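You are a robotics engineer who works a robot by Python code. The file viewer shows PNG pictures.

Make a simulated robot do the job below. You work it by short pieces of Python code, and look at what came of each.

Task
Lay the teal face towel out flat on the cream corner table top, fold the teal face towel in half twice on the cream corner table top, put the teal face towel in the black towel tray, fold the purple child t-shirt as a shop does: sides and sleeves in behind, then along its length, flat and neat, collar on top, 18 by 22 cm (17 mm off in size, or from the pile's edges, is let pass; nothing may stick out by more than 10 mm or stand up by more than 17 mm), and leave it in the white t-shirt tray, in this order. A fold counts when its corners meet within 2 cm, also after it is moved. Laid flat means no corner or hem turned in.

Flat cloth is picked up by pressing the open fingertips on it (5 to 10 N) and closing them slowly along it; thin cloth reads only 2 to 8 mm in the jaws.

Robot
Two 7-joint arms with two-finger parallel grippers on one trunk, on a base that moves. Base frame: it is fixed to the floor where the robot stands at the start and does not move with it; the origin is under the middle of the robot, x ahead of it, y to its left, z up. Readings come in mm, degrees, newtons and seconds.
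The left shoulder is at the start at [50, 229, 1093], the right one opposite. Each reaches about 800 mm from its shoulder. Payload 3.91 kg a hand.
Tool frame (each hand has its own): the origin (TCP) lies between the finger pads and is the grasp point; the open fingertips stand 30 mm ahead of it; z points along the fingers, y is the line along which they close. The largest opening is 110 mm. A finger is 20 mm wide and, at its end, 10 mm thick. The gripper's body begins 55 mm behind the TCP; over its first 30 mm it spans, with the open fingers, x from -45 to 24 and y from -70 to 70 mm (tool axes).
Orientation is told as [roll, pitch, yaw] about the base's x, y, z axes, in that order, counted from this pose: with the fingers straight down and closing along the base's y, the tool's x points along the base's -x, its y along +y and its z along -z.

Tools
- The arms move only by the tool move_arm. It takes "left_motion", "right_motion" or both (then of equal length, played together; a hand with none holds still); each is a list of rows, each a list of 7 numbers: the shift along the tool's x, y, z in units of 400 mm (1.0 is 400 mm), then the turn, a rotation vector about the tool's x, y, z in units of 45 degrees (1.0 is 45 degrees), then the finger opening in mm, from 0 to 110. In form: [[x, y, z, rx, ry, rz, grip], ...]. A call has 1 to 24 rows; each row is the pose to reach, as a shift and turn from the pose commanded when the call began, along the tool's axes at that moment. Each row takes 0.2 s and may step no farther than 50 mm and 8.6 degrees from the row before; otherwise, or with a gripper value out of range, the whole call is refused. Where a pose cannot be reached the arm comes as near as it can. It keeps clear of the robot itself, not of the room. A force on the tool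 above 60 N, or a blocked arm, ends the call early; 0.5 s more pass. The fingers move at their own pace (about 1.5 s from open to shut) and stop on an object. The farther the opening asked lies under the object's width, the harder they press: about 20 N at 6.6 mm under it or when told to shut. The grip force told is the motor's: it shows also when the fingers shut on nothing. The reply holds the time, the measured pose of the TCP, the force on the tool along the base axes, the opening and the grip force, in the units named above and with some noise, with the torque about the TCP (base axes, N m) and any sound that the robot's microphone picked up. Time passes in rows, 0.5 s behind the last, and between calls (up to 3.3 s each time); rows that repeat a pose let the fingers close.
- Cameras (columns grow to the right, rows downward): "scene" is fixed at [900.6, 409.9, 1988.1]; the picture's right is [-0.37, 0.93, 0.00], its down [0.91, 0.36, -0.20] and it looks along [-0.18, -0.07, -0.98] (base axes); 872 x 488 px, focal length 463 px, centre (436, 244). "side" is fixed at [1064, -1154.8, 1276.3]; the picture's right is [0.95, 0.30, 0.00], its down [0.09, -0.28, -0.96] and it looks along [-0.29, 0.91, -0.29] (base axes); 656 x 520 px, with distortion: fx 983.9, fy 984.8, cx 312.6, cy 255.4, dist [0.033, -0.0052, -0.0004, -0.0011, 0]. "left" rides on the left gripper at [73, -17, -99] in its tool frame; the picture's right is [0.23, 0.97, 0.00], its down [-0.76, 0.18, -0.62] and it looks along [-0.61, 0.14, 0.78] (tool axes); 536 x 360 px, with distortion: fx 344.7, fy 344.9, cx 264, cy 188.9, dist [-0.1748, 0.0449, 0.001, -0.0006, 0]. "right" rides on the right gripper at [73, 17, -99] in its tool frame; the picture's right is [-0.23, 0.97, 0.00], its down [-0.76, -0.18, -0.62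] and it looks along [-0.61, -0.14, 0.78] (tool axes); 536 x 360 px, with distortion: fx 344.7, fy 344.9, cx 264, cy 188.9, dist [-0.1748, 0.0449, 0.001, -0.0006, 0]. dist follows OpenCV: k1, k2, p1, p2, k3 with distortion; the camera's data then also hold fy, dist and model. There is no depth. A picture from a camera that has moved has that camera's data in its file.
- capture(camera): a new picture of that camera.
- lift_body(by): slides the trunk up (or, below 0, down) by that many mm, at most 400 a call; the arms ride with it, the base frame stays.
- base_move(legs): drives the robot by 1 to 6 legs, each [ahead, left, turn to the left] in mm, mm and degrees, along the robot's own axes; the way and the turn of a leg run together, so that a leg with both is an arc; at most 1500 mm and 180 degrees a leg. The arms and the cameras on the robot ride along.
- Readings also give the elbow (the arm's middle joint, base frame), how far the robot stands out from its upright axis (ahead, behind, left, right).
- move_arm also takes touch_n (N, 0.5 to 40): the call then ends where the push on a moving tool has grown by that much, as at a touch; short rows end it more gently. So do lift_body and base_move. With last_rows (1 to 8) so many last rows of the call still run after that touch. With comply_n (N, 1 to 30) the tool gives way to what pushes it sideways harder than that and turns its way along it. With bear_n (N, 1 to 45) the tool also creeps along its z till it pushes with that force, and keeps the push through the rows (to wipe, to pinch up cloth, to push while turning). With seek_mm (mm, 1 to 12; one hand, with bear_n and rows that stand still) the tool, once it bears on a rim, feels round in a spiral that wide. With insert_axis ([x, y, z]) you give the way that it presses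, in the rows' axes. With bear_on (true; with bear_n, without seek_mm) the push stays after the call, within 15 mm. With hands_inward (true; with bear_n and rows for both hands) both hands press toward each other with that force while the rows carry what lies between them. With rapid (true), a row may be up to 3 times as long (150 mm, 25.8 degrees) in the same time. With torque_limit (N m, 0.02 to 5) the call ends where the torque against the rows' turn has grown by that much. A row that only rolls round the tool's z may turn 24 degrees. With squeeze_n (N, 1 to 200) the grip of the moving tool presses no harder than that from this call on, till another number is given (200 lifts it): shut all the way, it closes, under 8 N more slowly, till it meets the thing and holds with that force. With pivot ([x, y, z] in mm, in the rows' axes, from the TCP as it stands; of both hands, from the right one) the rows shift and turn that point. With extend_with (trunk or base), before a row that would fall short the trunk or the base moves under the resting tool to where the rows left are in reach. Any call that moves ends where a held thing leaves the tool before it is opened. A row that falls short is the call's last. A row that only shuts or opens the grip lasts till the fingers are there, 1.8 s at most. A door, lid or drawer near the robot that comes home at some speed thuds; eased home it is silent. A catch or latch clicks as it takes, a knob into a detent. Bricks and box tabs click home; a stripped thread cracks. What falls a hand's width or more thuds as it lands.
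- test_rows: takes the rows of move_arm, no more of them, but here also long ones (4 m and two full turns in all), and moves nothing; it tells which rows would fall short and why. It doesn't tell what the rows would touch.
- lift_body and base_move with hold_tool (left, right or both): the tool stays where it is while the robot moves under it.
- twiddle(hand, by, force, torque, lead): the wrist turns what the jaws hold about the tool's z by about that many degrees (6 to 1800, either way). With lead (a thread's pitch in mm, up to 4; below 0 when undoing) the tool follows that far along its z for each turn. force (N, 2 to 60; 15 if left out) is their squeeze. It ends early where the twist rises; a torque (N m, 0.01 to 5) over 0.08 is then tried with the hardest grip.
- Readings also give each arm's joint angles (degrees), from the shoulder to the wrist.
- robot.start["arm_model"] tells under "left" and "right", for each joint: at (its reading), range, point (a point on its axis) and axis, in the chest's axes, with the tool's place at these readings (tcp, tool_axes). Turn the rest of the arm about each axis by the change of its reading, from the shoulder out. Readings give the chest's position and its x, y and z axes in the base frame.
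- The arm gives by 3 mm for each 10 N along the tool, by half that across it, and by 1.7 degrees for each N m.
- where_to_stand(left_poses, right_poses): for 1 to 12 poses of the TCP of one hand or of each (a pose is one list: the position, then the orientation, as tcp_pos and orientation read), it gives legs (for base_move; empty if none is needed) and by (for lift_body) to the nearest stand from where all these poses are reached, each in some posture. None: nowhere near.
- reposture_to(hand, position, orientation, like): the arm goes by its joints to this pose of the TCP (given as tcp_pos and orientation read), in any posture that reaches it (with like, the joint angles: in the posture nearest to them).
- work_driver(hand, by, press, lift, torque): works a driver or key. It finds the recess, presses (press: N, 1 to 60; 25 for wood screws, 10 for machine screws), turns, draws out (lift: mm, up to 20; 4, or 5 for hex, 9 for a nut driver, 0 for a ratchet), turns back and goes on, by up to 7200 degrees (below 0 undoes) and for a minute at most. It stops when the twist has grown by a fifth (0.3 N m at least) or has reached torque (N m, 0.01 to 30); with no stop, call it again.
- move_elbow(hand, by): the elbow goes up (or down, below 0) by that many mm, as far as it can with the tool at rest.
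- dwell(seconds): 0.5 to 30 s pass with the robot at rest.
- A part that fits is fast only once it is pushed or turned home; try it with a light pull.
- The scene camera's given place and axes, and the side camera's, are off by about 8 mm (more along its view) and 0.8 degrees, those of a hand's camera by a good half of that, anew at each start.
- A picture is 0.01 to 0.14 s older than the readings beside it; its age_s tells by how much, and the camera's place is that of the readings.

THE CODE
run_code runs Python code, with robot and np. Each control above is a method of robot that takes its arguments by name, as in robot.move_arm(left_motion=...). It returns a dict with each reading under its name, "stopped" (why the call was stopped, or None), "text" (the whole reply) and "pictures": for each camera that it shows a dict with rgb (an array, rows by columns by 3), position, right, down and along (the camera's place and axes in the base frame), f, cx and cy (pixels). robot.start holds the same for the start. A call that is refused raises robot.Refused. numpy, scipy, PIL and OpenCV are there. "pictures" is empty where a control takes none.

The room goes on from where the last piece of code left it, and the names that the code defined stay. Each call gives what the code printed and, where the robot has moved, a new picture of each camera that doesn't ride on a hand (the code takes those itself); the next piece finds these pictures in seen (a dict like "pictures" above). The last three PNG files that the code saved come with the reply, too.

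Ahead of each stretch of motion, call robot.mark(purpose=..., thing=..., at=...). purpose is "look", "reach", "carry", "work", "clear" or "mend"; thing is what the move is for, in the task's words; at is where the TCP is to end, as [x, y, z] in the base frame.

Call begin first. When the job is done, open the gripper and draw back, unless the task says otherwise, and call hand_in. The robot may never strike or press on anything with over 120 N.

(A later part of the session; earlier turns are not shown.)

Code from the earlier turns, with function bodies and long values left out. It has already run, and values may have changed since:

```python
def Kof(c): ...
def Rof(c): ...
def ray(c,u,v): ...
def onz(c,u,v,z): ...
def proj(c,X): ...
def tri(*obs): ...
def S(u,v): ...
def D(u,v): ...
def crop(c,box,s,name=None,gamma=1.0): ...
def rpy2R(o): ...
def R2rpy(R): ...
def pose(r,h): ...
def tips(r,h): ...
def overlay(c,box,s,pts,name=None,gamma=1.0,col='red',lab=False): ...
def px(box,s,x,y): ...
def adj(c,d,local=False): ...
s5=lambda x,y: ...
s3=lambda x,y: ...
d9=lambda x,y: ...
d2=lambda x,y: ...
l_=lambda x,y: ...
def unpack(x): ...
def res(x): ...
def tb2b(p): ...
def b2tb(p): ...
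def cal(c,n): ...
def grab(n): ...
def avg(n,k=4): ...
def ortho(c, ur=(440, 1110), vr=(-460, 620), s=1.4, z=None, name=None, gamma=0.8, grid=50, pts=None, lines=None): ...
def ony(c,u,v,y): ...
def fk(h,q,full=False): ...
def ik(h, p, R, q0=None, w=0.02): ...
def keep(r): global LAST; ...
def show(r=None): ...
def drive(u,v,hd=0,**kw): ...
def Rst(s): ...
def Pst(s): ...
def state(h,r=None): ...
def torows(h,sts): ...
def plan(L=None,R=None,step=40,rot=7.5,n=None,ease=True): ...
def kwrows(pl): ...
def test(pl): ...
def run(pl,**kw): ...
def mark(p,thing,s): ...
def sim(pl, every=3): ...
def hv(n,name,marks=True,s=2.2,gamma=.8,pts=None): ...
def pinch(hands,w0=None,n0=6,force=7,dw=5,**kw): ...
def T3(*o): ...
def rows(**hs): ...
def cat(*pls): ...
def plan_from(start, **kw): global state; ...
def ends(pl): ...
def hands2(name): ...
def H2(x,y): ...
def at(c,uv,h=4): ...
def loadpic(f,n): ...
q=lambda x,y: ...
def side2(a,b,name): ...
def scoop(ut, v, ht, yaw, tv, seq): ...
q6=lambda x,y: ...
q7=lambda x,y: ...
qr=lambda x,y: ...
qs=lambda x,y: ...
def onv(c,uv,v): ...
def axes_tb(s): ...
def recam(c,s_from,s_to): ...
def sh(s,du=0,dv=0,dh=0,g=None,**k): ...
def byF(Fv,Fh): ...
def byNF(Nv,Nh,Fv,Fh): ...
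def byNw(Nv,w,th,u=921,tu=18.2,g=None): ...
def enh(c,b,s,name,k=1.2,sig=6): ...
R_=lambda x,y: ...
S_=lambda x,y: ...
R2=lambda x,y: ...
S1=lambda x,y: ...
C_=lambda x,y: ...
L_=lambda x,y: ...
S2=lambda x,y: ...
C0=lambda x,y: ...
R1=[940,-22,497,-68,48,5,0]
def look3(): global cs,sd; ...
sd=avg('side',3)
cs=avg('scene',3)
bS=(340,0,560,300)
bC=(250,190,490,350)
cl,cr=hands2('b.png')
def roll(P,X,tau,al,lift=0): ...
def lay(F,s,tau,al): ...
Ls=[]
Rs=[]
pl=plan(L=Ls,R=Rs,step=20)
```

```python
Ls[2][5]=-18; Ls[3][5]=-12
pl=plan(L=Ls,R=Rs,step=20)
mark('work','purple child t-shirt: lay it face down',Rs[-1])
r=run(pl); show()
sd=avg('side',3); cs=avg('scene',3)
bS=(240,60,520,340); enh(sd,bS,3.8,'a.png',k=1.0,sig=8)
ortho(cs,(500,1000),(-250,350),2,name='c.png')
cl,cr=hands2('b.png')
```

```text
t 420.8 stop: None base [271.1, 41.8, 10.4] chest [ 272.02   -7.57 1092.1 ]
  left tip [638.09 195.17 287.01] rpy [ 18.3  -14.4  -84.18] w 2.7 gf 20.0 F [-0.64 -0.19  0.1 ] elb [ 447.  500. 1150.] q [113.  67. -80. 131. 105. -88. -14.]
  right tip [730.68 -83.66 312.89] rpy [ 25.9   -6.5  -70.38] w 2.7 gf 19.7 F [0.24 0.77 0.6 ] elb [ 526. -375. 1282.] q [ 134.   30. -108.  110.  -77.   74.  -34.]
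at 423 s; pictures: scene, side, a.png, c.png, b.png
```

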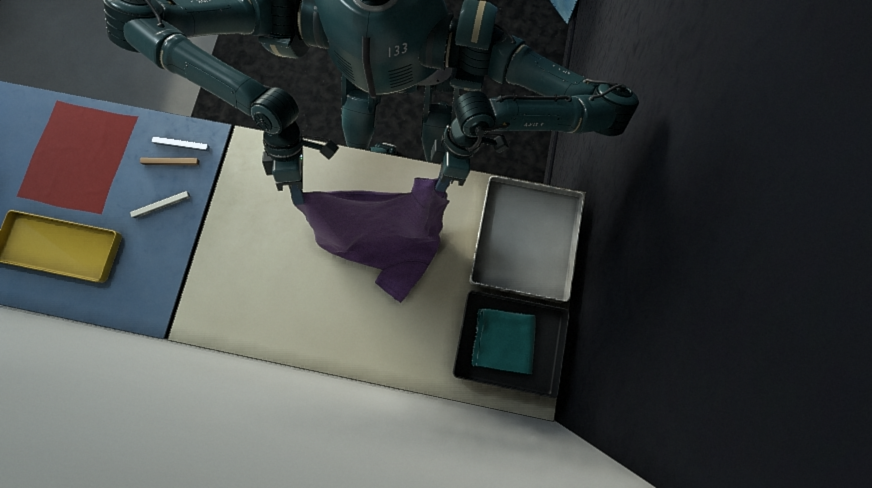

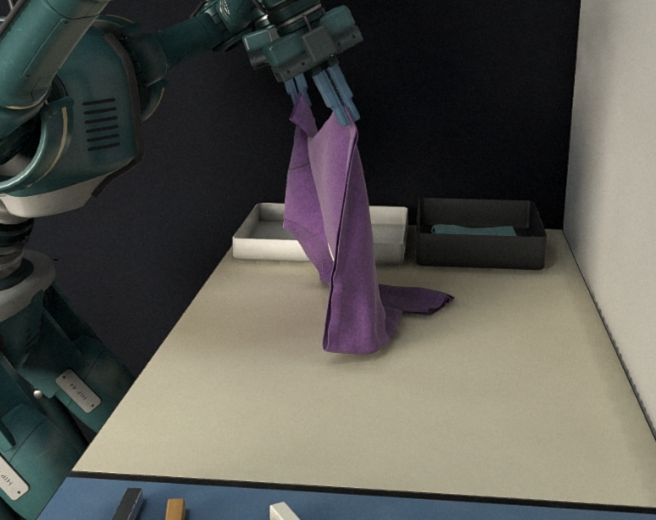

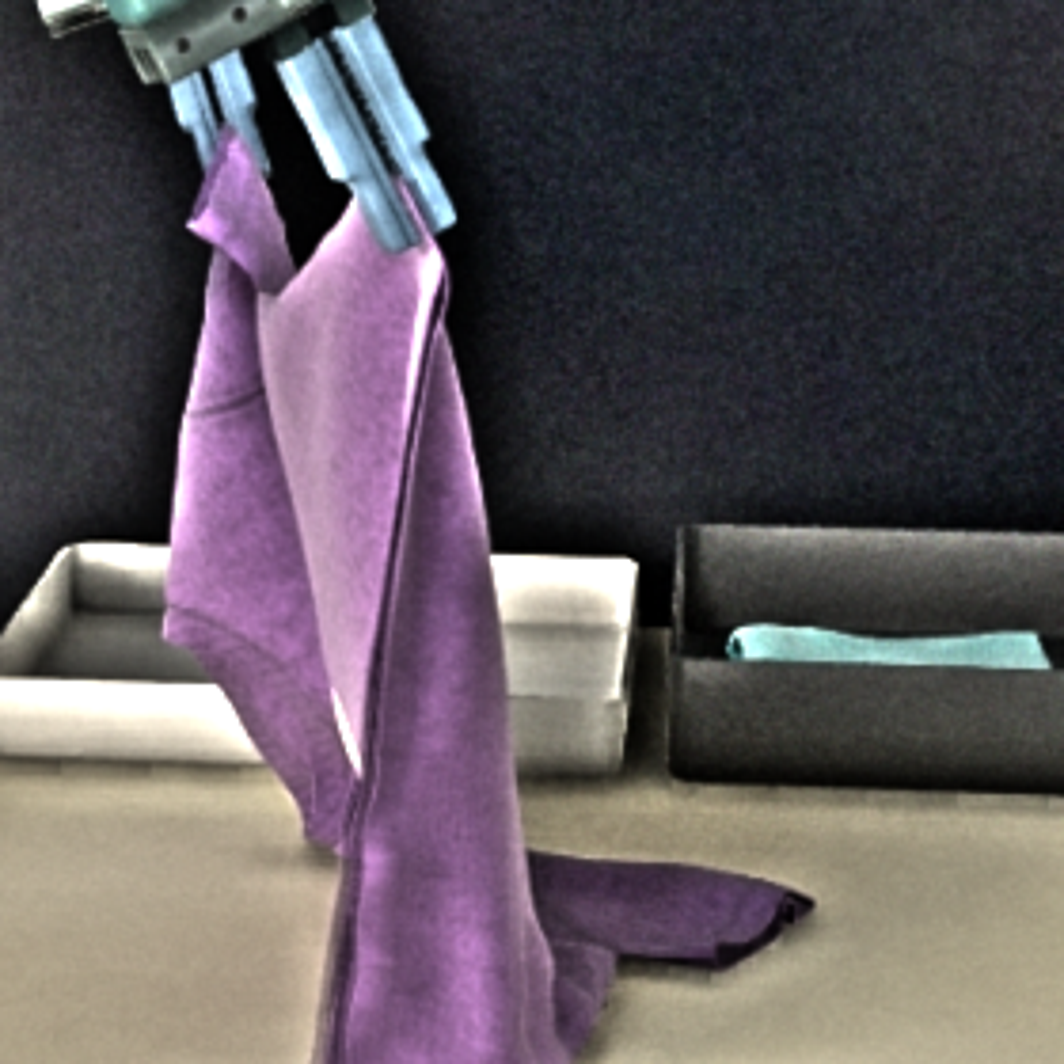

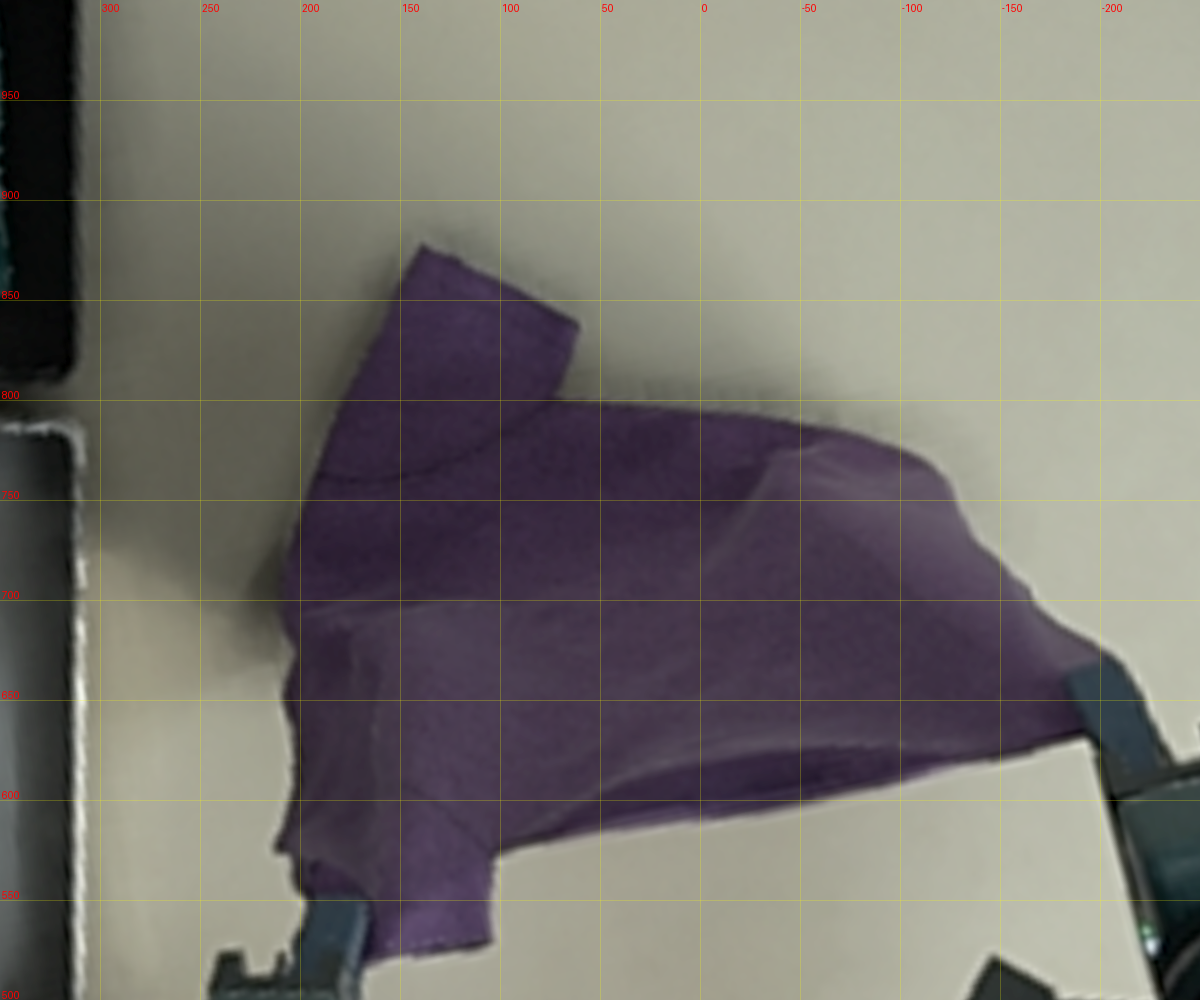

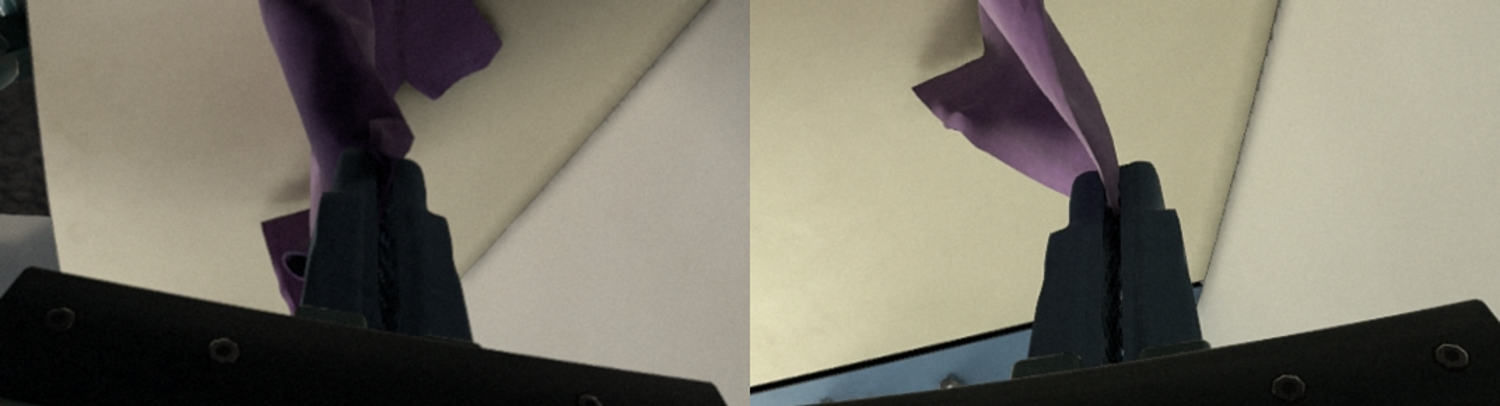

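```python
L2=[640,153,292,-85,18,-8,0]; R2=[762,-130,306,-72,28,8,0]
pl=plan(L=[L2],R=[R2],step=12)
mark('work','purple child t-shirt: lay it face down',R2)
r=run(pl); show()
sd=avg('side',3); cs=avg('scene',3)
bS=(240,100,520,400); enh(sd,bS,3.6,'a.png',k=1.0,sig=8)
ortho(cs,(500,1000),(-250,350),2,name='c.png')
cl,cr=hands2('b.png')
```

```text
t 425.0 stop: None base [271.1, 41.8, 10.4] chest [ 271.94   -7.45 1092.4 ]
  left tip [639.83 152.88 292.54] rpy [ 17.9   -9.5  -86.58] w 2.7 gf 20.2 F [-0.82 -0.05 -0.2 ] elb [ 497.  464. 1177.] q [115.  55. -80. 129. 104. -92.  -8.]
  right tip [ 762.27 -129.92  306.47] rpy [ 28.6   -1.2  -72.08] w 2.7 gf 20.6 F [0.46 0.83 0.7 ] elb [ 513. -420. 1255.] q [ 132.   40. -110.  110.  -80.   70.  -40.]
at 426 s; pictures: scene, side, a.png, c.png, b.png
```

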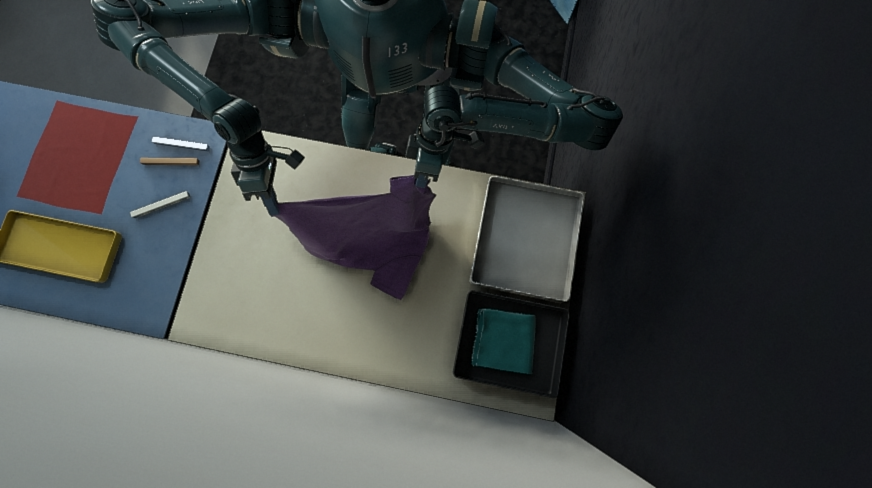

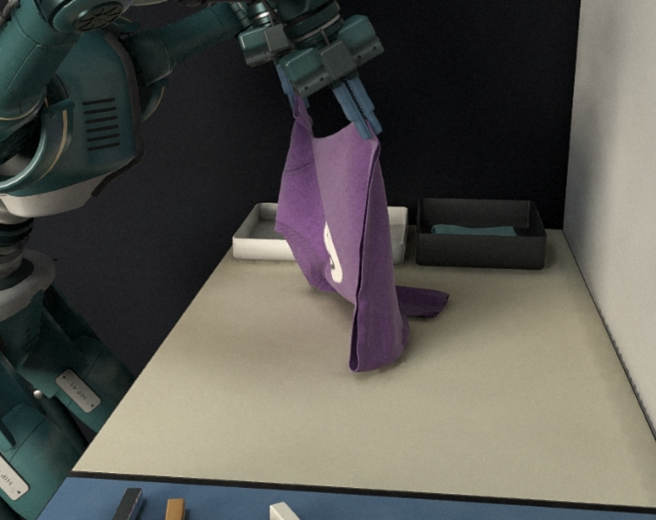

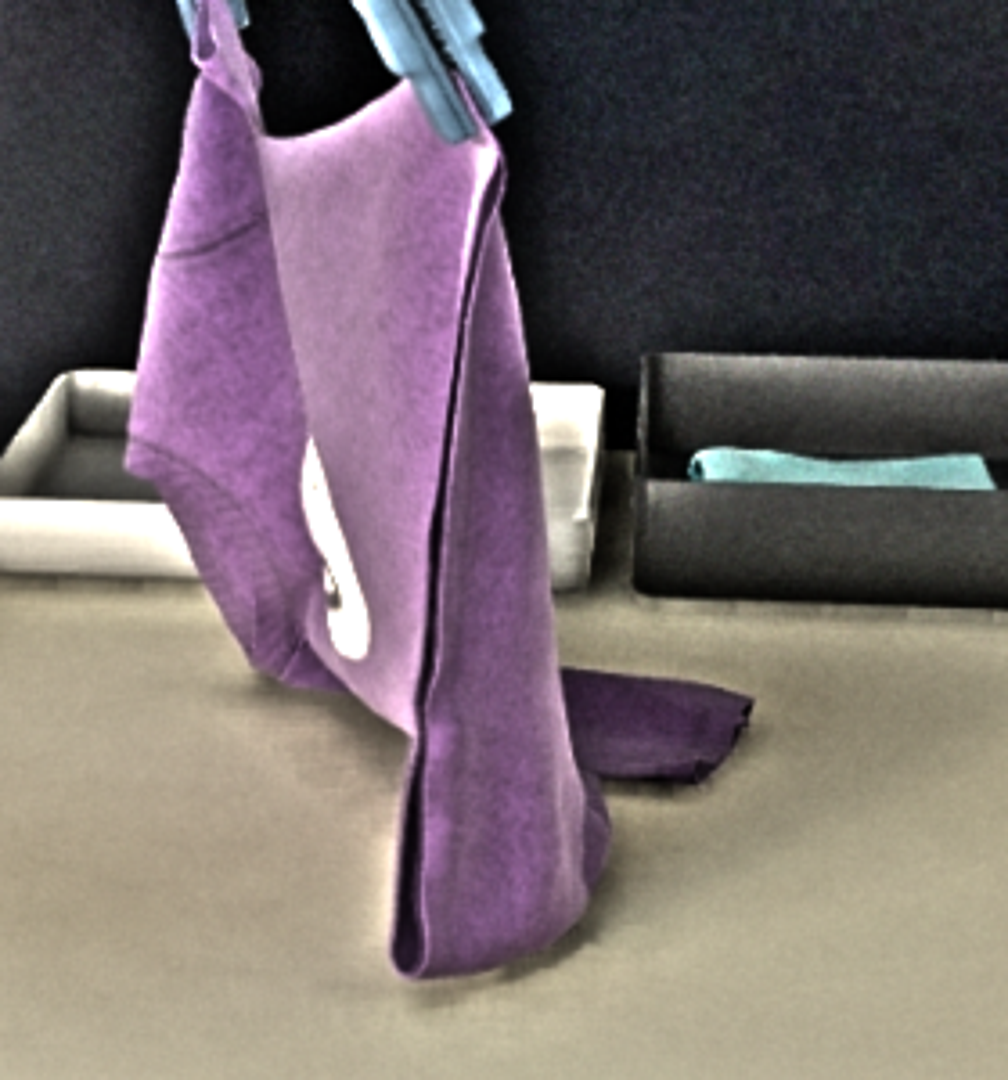

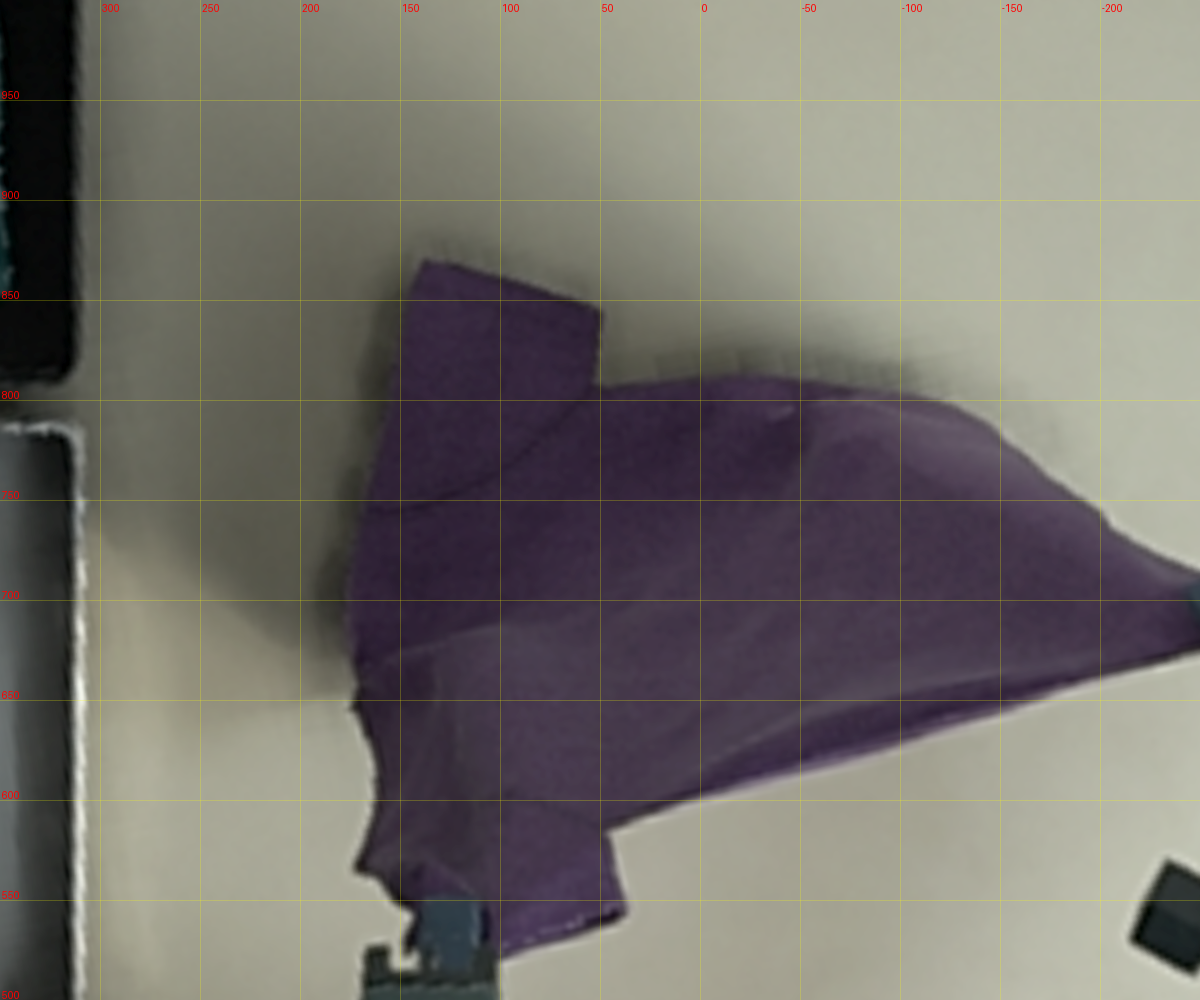

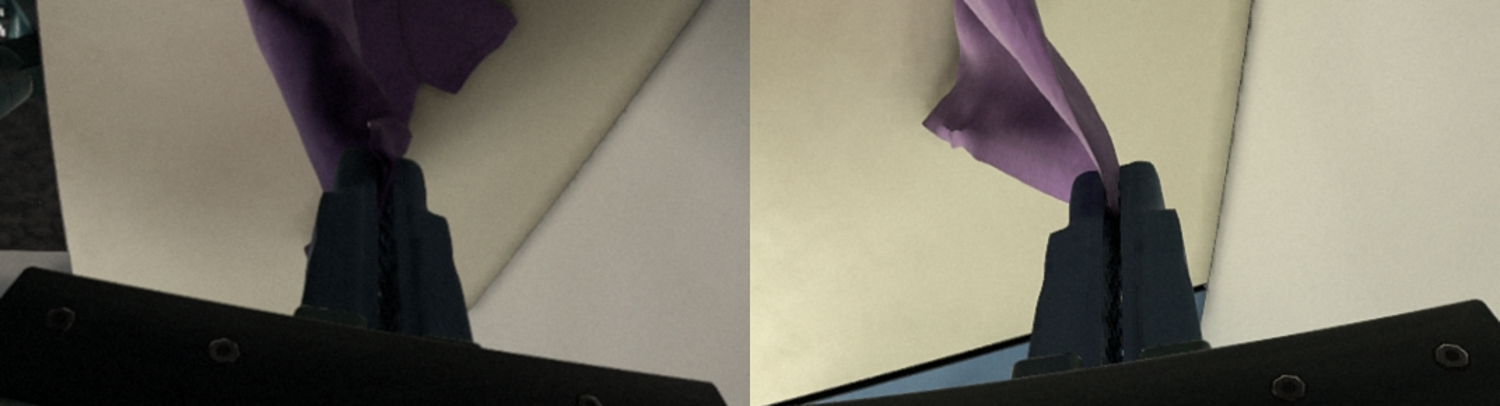

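```python
Ls=[[612,148,272,-87,10,-8,0],[580,142,245,-88,2,-8,0]]; Rs=[[700,-150,295,-78,22,8,0],[635,-160,268,-84,14,8,0]]
pl=plan(L=Ls,R=Rs,step=15)
t=test(pl)
print([round(np.linalg.norm(a[:3]-b[:3])) for a,b in zip(pl['left'],pl['right'])])
if 'every row' in t['text']:
    mark('work','purple child t-shirt: lay it face down',Rs[-1])
    r=run(pl); show()
    sd=avg('side',3); cs=avg('scene',3)
    bS=(200,120,500,420); enh(sd,bS,3.6,'a.png',k=1.0,sig=8)
    ortho(cs,(450,950),(-250,350),2,name='c.png')
    cl,cr=hands2('b.png')
```

```text
10 rows; every row is in reach
[309, 310, 311, 312, 312, 311, 311, 310, 309, 308]
t 428.5 stop: None base [271.1, 41.8, 10.4] chest [ 271.94   -7.45 1092.7 ]
  left tip [579.54 141.58 245.18] rpy [  1.4   -7.7  -87.98] w 2.7 gf 19.8 F [-0.84 -0.15 -0.1 ] elb [ 508.  460. 1166.] q [111.  54. -83. 132. 115. -91.  -7.]
  right tip [ 634.41 -159.73  267.09] rpy [ 14.9    6.4  -83.28] w 2.7 gf 20.0 F [ 0.38  0.95 -0.2 ] elb [ 470. -469. 1237.] q [ 136.   52. -110.  129.  -68.   76.  -23.]
at 429 s; pictures: scene, side, a.png, c.png, b.png
```

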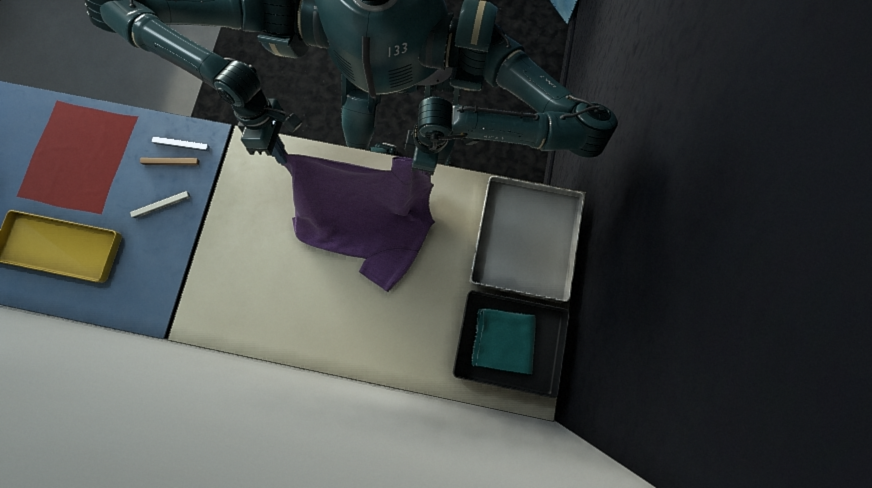

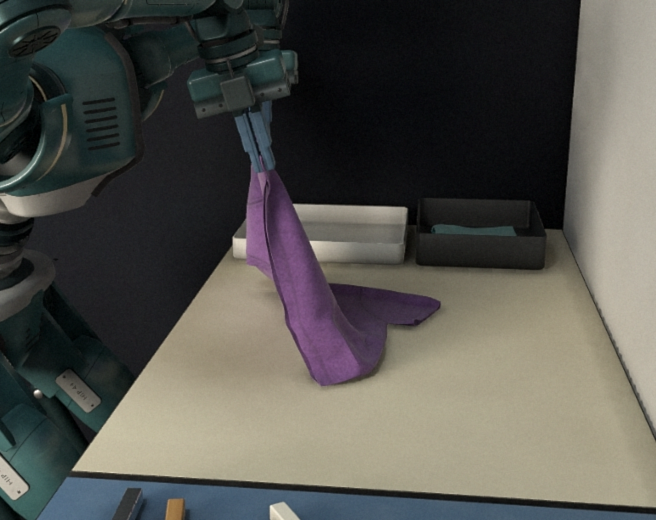

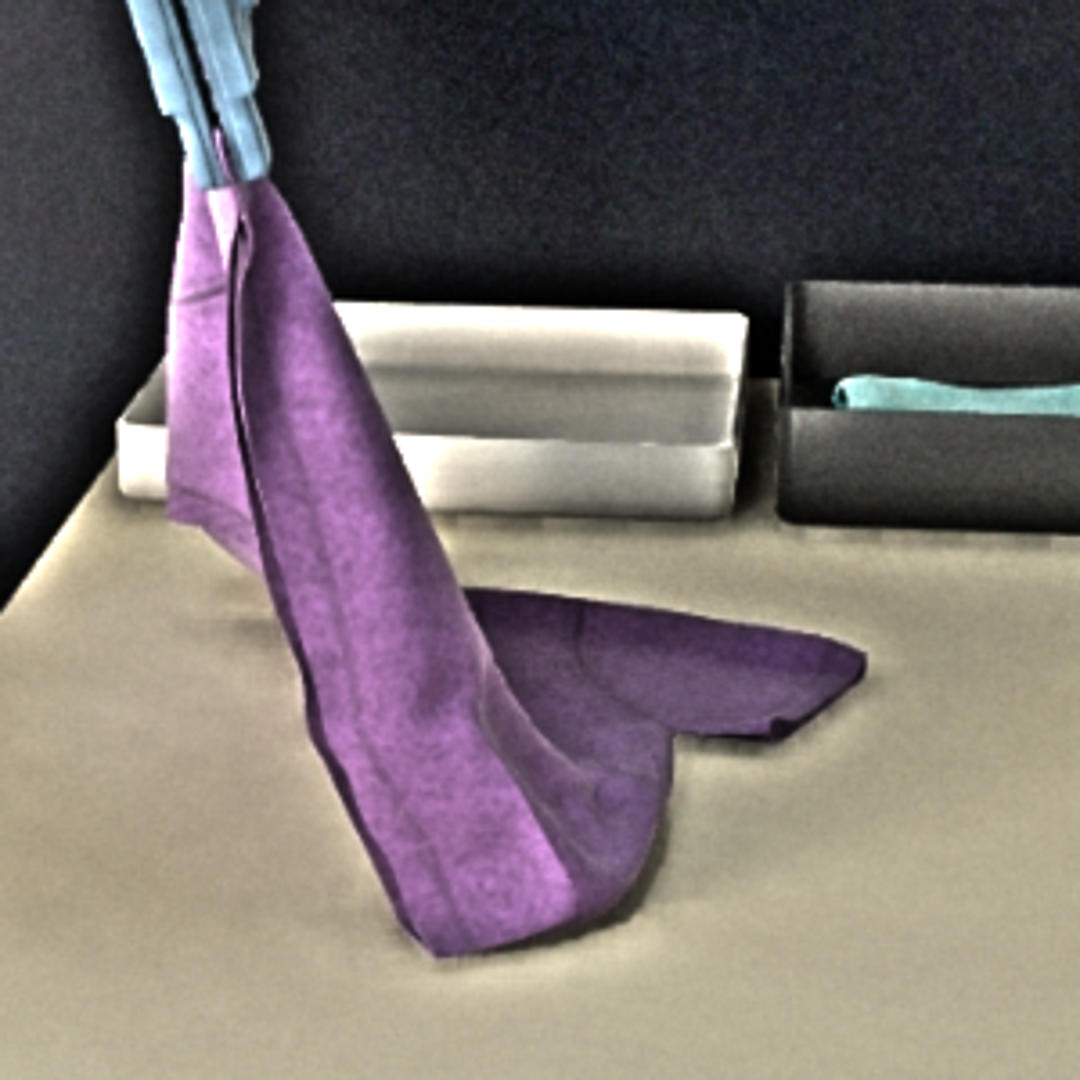

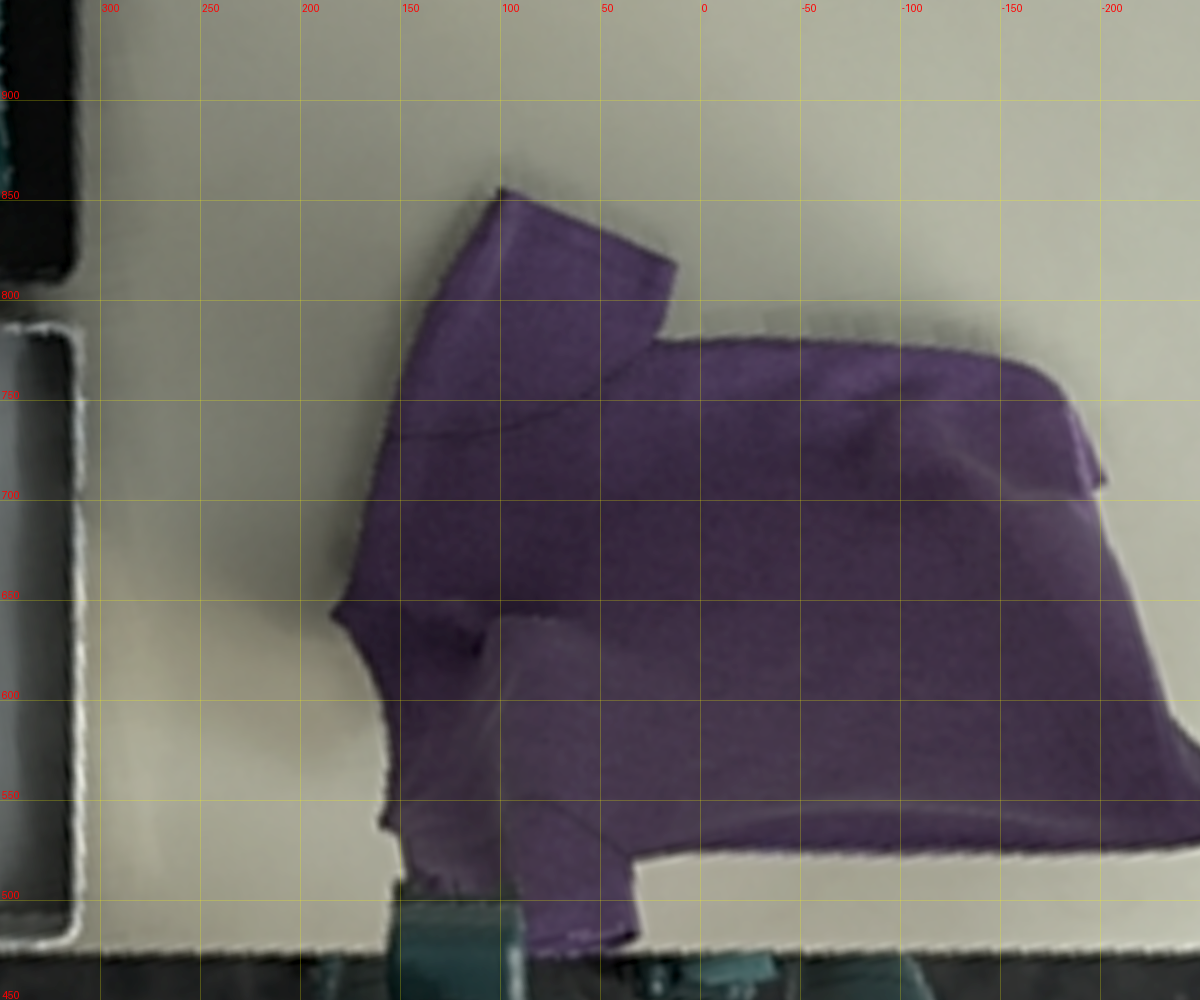

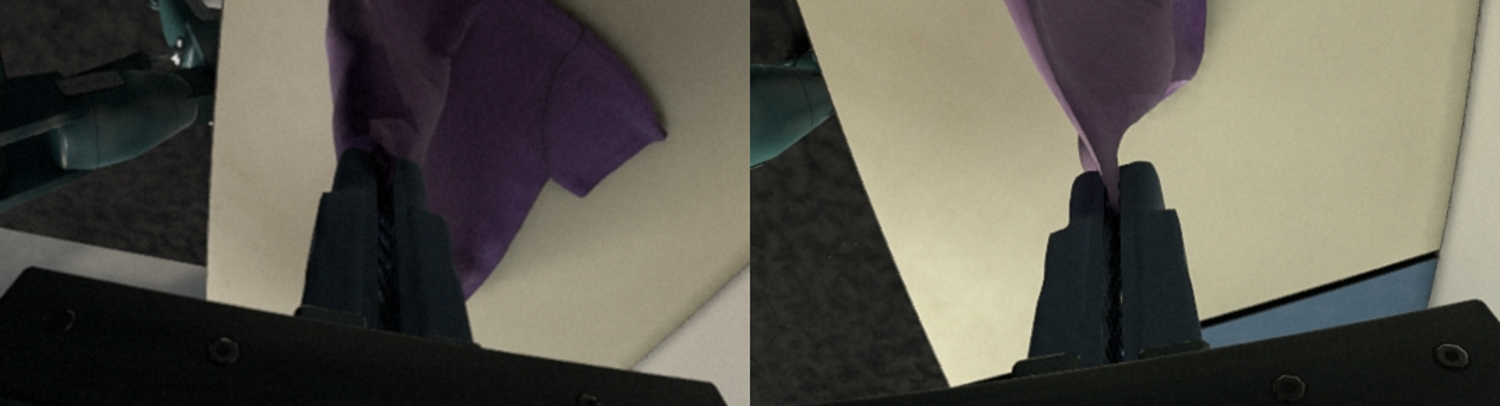

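```python
Ls=[[562,115,228,-88,-2,-6,0],[540,88,200,-89,-8,-4,0]]; Rs=[[580,-190,228,-87,8,6,0],[545,-215,160,-88,0,4,0]]
pl=plan(L=Ls,R=Rs,step=15)
t=test(pl); sim(pl,4)
print([round(np.linalg.norm(a[:3]-b[:3])) for a,b in zip(pl['left'],pl['right'])])
if 'every row' in t['text']:
    mark('work','purple child t-shirt: lay it face down',Rs[-1])
    r=run(pl); show()
    sd=avg('side',3); cs=avg('scene',3)
    bS=(160,140,480,440); enh(sd,bS,3.6,'a.png',k=1.0,sig=8)
    ortho(cs,(450,950),(-300,300),2,name='c.png')
    cl,cr=hands2('b.png')
```

```text
11 rows; every row is in reach
left 0 [578. 139. 244. -88.   1.  -7.   0.] q [111.  53. -83. 132. 115. -91.  -7.] err 0 0 elb [ 510.  457. 1166.]
left 4 [563. 116. 229. -88.  -2.  -6.   0.] q [110.  47. -85. 132. 115. -89.  -1.] err 0 0 elb [ 533.  436. 1170.]
left 8 [546.  95. 209. -89.  -6.  -5.   0.] q [107.  41. -87. 132. 115. -87.   2.] err 0 0 elb [ 555.  412. 1167.]
left 10 [540.  88. 200. -89.  -8.  -4.   0.] q [106.  39. -88. 131. 115. -87.   3.] err 0 0 elb [ 563.  404. 1164.]
right 0 [ 628. -163.  264.  -84.   14.    8.    0.] q [ 137.   53. -110.  130.  -68.   76.  -22.] err 0 0 elb [ 466. -472. 1235.]
right 4 [ 582. -189.  231.  -87.    8.    6.    0.] q [ 137.   60. -112.  138.  -67.   78.  -19.] err 0 0 elb [ 447. -494. 1213.]
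right 8 [ 552. -209.  181.  -88.    2.    5.    0.] q [ 139.   61. -125.  141.  -68.   75.  -21.] err 5 2 elb [ 440. -500. 1208.]
right 10 [ 545. -215.  160.  -88.    0.    4.    0.] q [ 145.   57. -139.  141.  -68.   68.  -25.] err 7 2 elb [ 439. -488. 1232.]
[307, 306, 306, 306, 306, 305, 305, 305, 305, 306, 306]
t 431.5 stop: None base [271.1, 41.8, 10.4] chest [ 272.02   -7.57 1092.9 ]
  left tip [540.03  88.15 200.65] rpy [ -7.8   -4.1  -88.88] w 2.7 gf 20.3 F [-0.55 -0.21 -0.3 ] elb [ 563.  405. 1162.] q [106.  40. -87. 132. 115. -87.   3.]
  right tip [ 546.09 -215.06  159.49] rpy [  0.4    4.5  -87.88] w 2.7 gf 19.6 F [-0.19  0.64  0.  ] elb [ 440. -511. 1179.] q [ 130.   65. -122.  144.  -75.   76.  -19.]
at 432 s; pictures: scene, side, a.png, c.png, b.png
```

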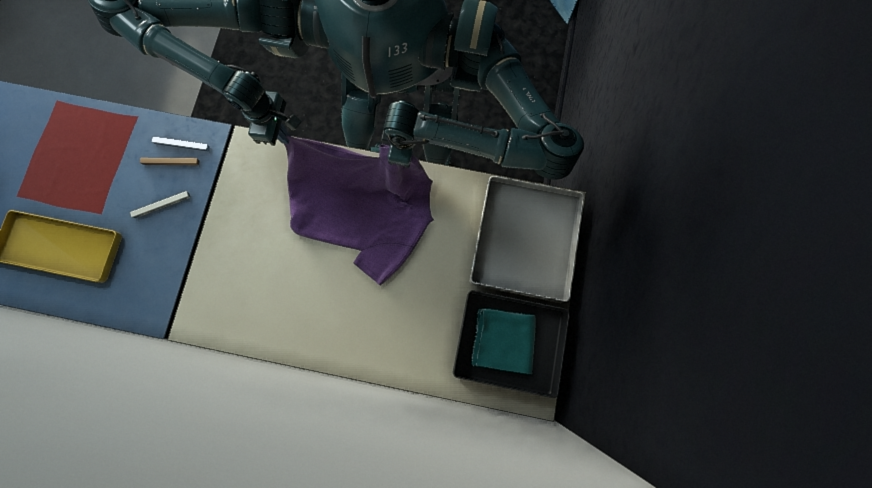

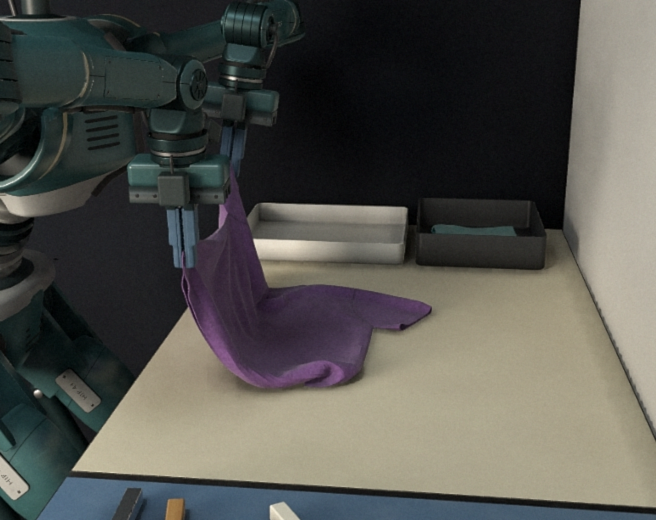

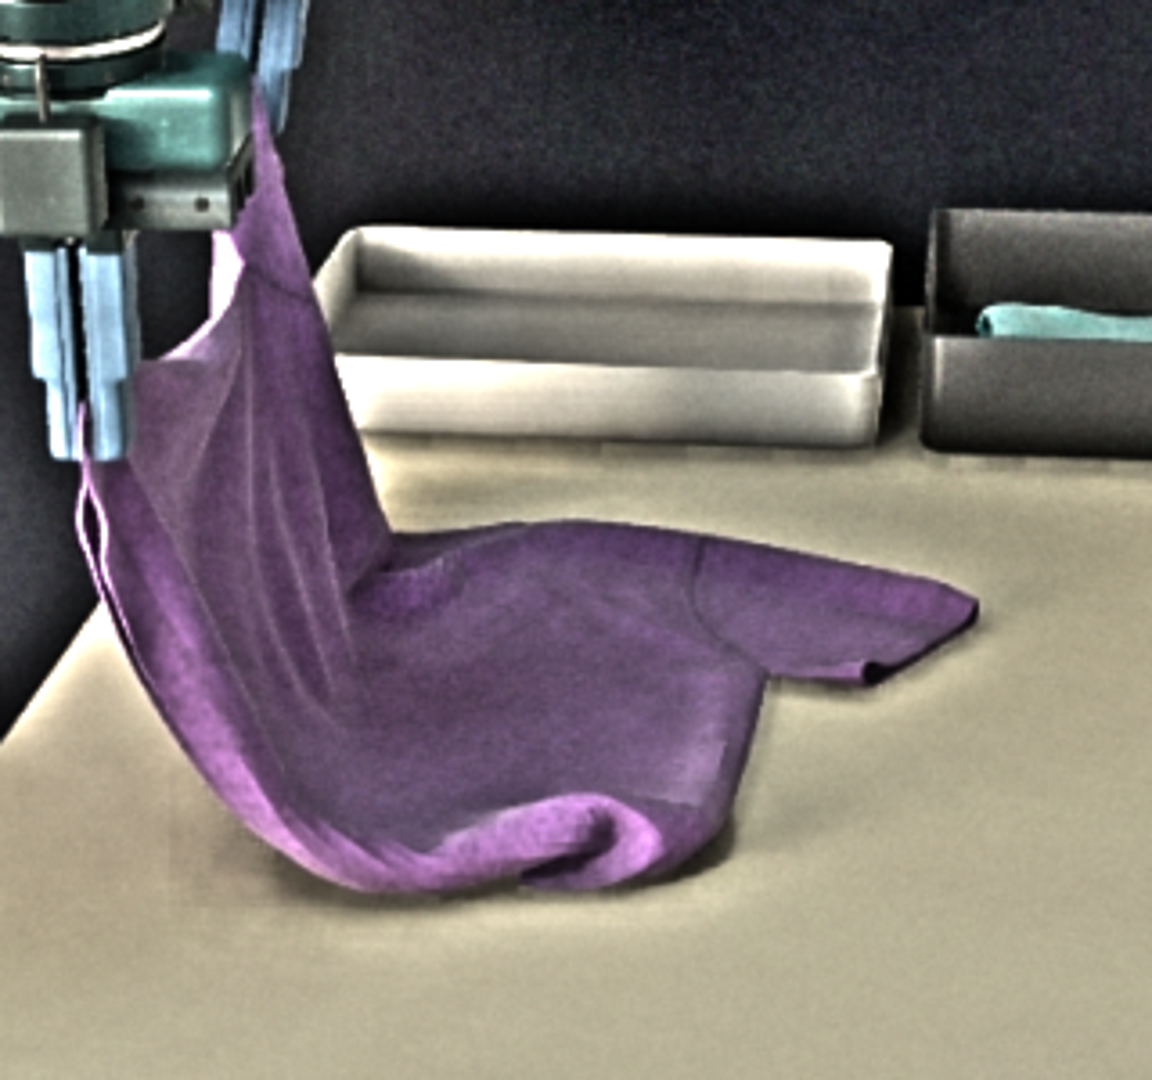

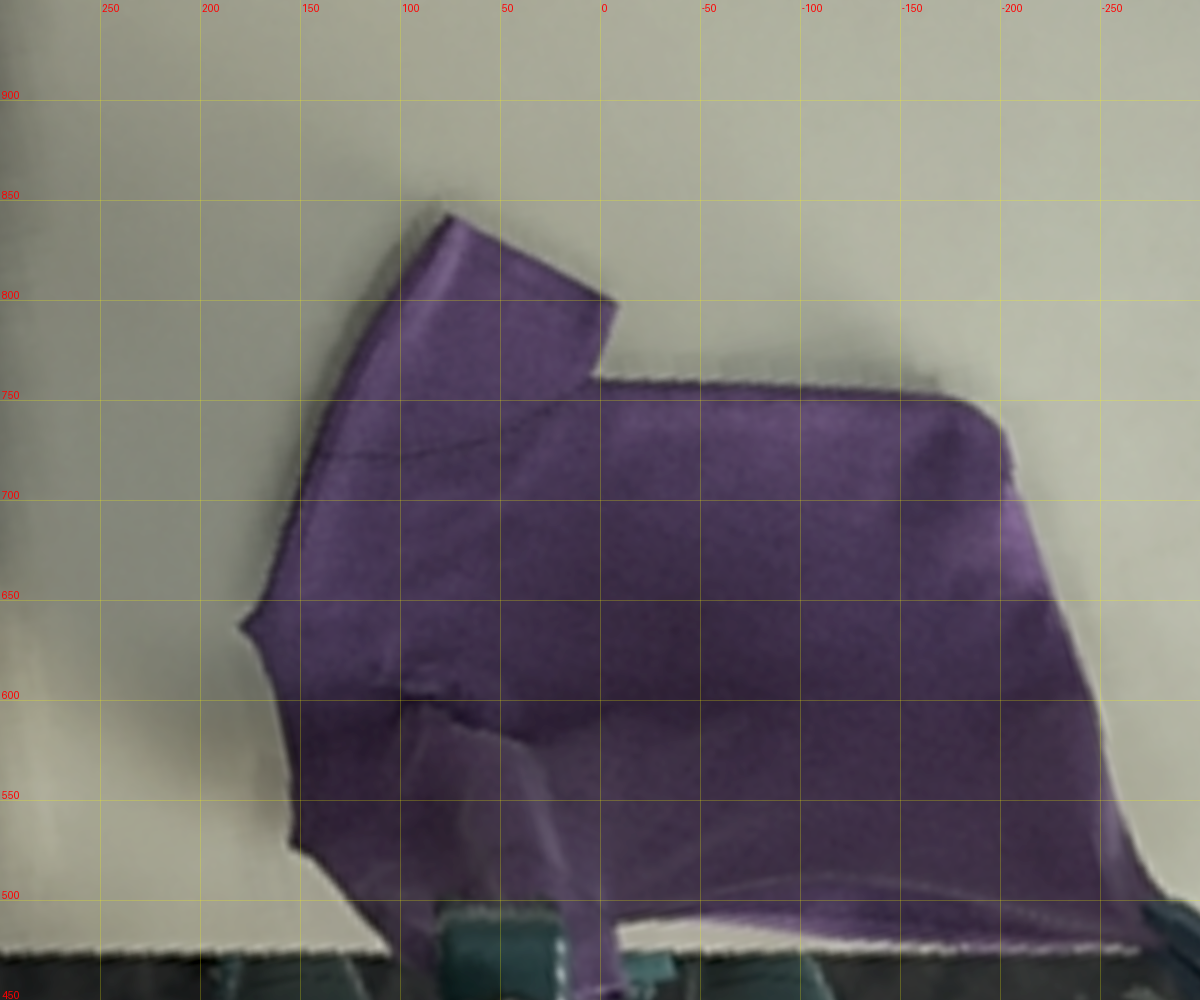

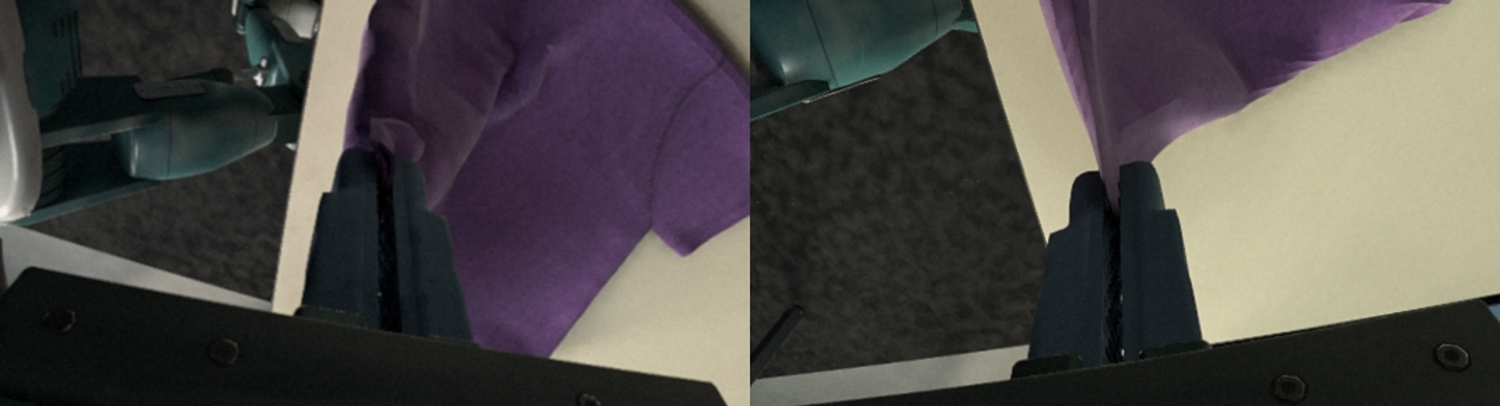

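```python
Ls=[[640,105,235,-88,0,-6,0],[780,135,310,-86,12,-10,0],[900,165,400,-85,28,-12,0],[955,185,484,-85,40,-14,0]]
Rs=[[660,-192,190,-87,4,4,0],[805,-155,265,-85,15,4,0],[930,-122,355,-83,32,4,0],[988,-103,440,-82,44,4,0]]
pl=plan(L=Ls,R=Rs,step=26)
t=test(pl); sim(pl,6)
print([round(np.linalg.norm(a[:3]-b[:3])) for a,b in zip(pl['left'],pl['right'])])
if 'every row' in t['text']:
    mark('mend','purple child t-shirt: hem corner turned under, lay it anew',Rs[-1])
    r=run(pl); show()
    sd=avg('side',3); cs=avg('scene',3)
    bS=(400,0,640,320); enh(sd,bS,3.6,'a.png',k=1.0,sig=8)
    bC=(200,220,460,400); enh(cs,bC,5,'c.png',k=1.0,sig=8)
    cl,cr=hands2('b.png')
```

```text
22 rows; every row is in reach
left 0 [550.  90. 203. -89.  -7.  -4.   0.] q [106.  40. -87. 130. 115. -87.   2.] err 0 0 elb [ 561.  406. 1162.]
left 6 [680. 113. 253. -87.   3.  -7.   0.] q [108.  42. -86. 111. 108. -92. -16.] err 0 0 elb [ 554.  412. 1171.]
left 12 [809. 142. 328. -86.  15. -11.   0.] q [112.  37. -85.  85. 101. -91. -35.] err 0 0 elb [ 563.  391. 1190.]
left 18 [923. 172. 429. -85.  32. -13.   0.] q [116.  27. -83.  57.  94. -84. -53.] err 0 0 elb [ 576.  346. 1221.]
left 21 [955. 185. 484. -85.  40. -14.   0.] q [119.  22. -82.  42.  92. -80. -62.] err 0 0 elb [ 577.  319. 1240.]
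right 0 [ 558. -213.  162.  -88.    0.    4.    0.] q [ 131.   63. -122.  141.  -74.   76.  -21.] err 1 0 elb [ 448. -505. 1186.]
right 6 [ 702. -182.  207.  -87.    6.    4.    0.] q [ 126.   46. -117.  113.  -71.   74.  -33.] err 0 0 elb [ 513. -446. 1221.]
right 12 [ 835. -147.  283.  -85.   18.    4.    0.] q [ 124.   30. -113.   85.  -72.   74.  -45.] err 0 0 elb [ 555. -377. 1243.]
right 18 [ 954. -115.  384.  -83.   36.    4.    0.] q [ 123.   14. -110.   55.  -77.   69.  -58.] err 0 0 elb [ 581. -295. 1254.]
right 21 [ 988. -103.  440.  -82.   44.    4.    0.] q [ 123.    7. -109.   39.  -78.   67.  -65.] err 0 0 elb [ 585. -253. 1257.]
[305, 304, 303, 302, 301, 300, 299, 298, 297, 296, 295, 294, 294, 293, 293, 292, 292, 292, 292, 293, 293, 293]
t 436.9 stop: None base [271.1, 41.8, 10.4] chest [ 272.02   -7.57 1093.  ]
  left tip [955.55 185.06 482.26] rpy [ 39.5  -16.1  -90.78] w 2.7 gf 20.0 F [-0.96 -0.23 -0.2 ] elb [ 580.  317. 1236.] q [118.  22. -80.  42.  90. -81. -62.]
  right tip [ 988.04 -101.96  438.7 ] rpy [ 43.9   -2.2  -82.68] w 2.7 gf 19.4 F [0.62 0.6  0.7 ] elb [ 588. -252. 1253.] q [ 122.    7. -106.   39.  -81.   68.  -65.]
at 440 s; pictures: scene, side, a.png, c.png, b.png
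```

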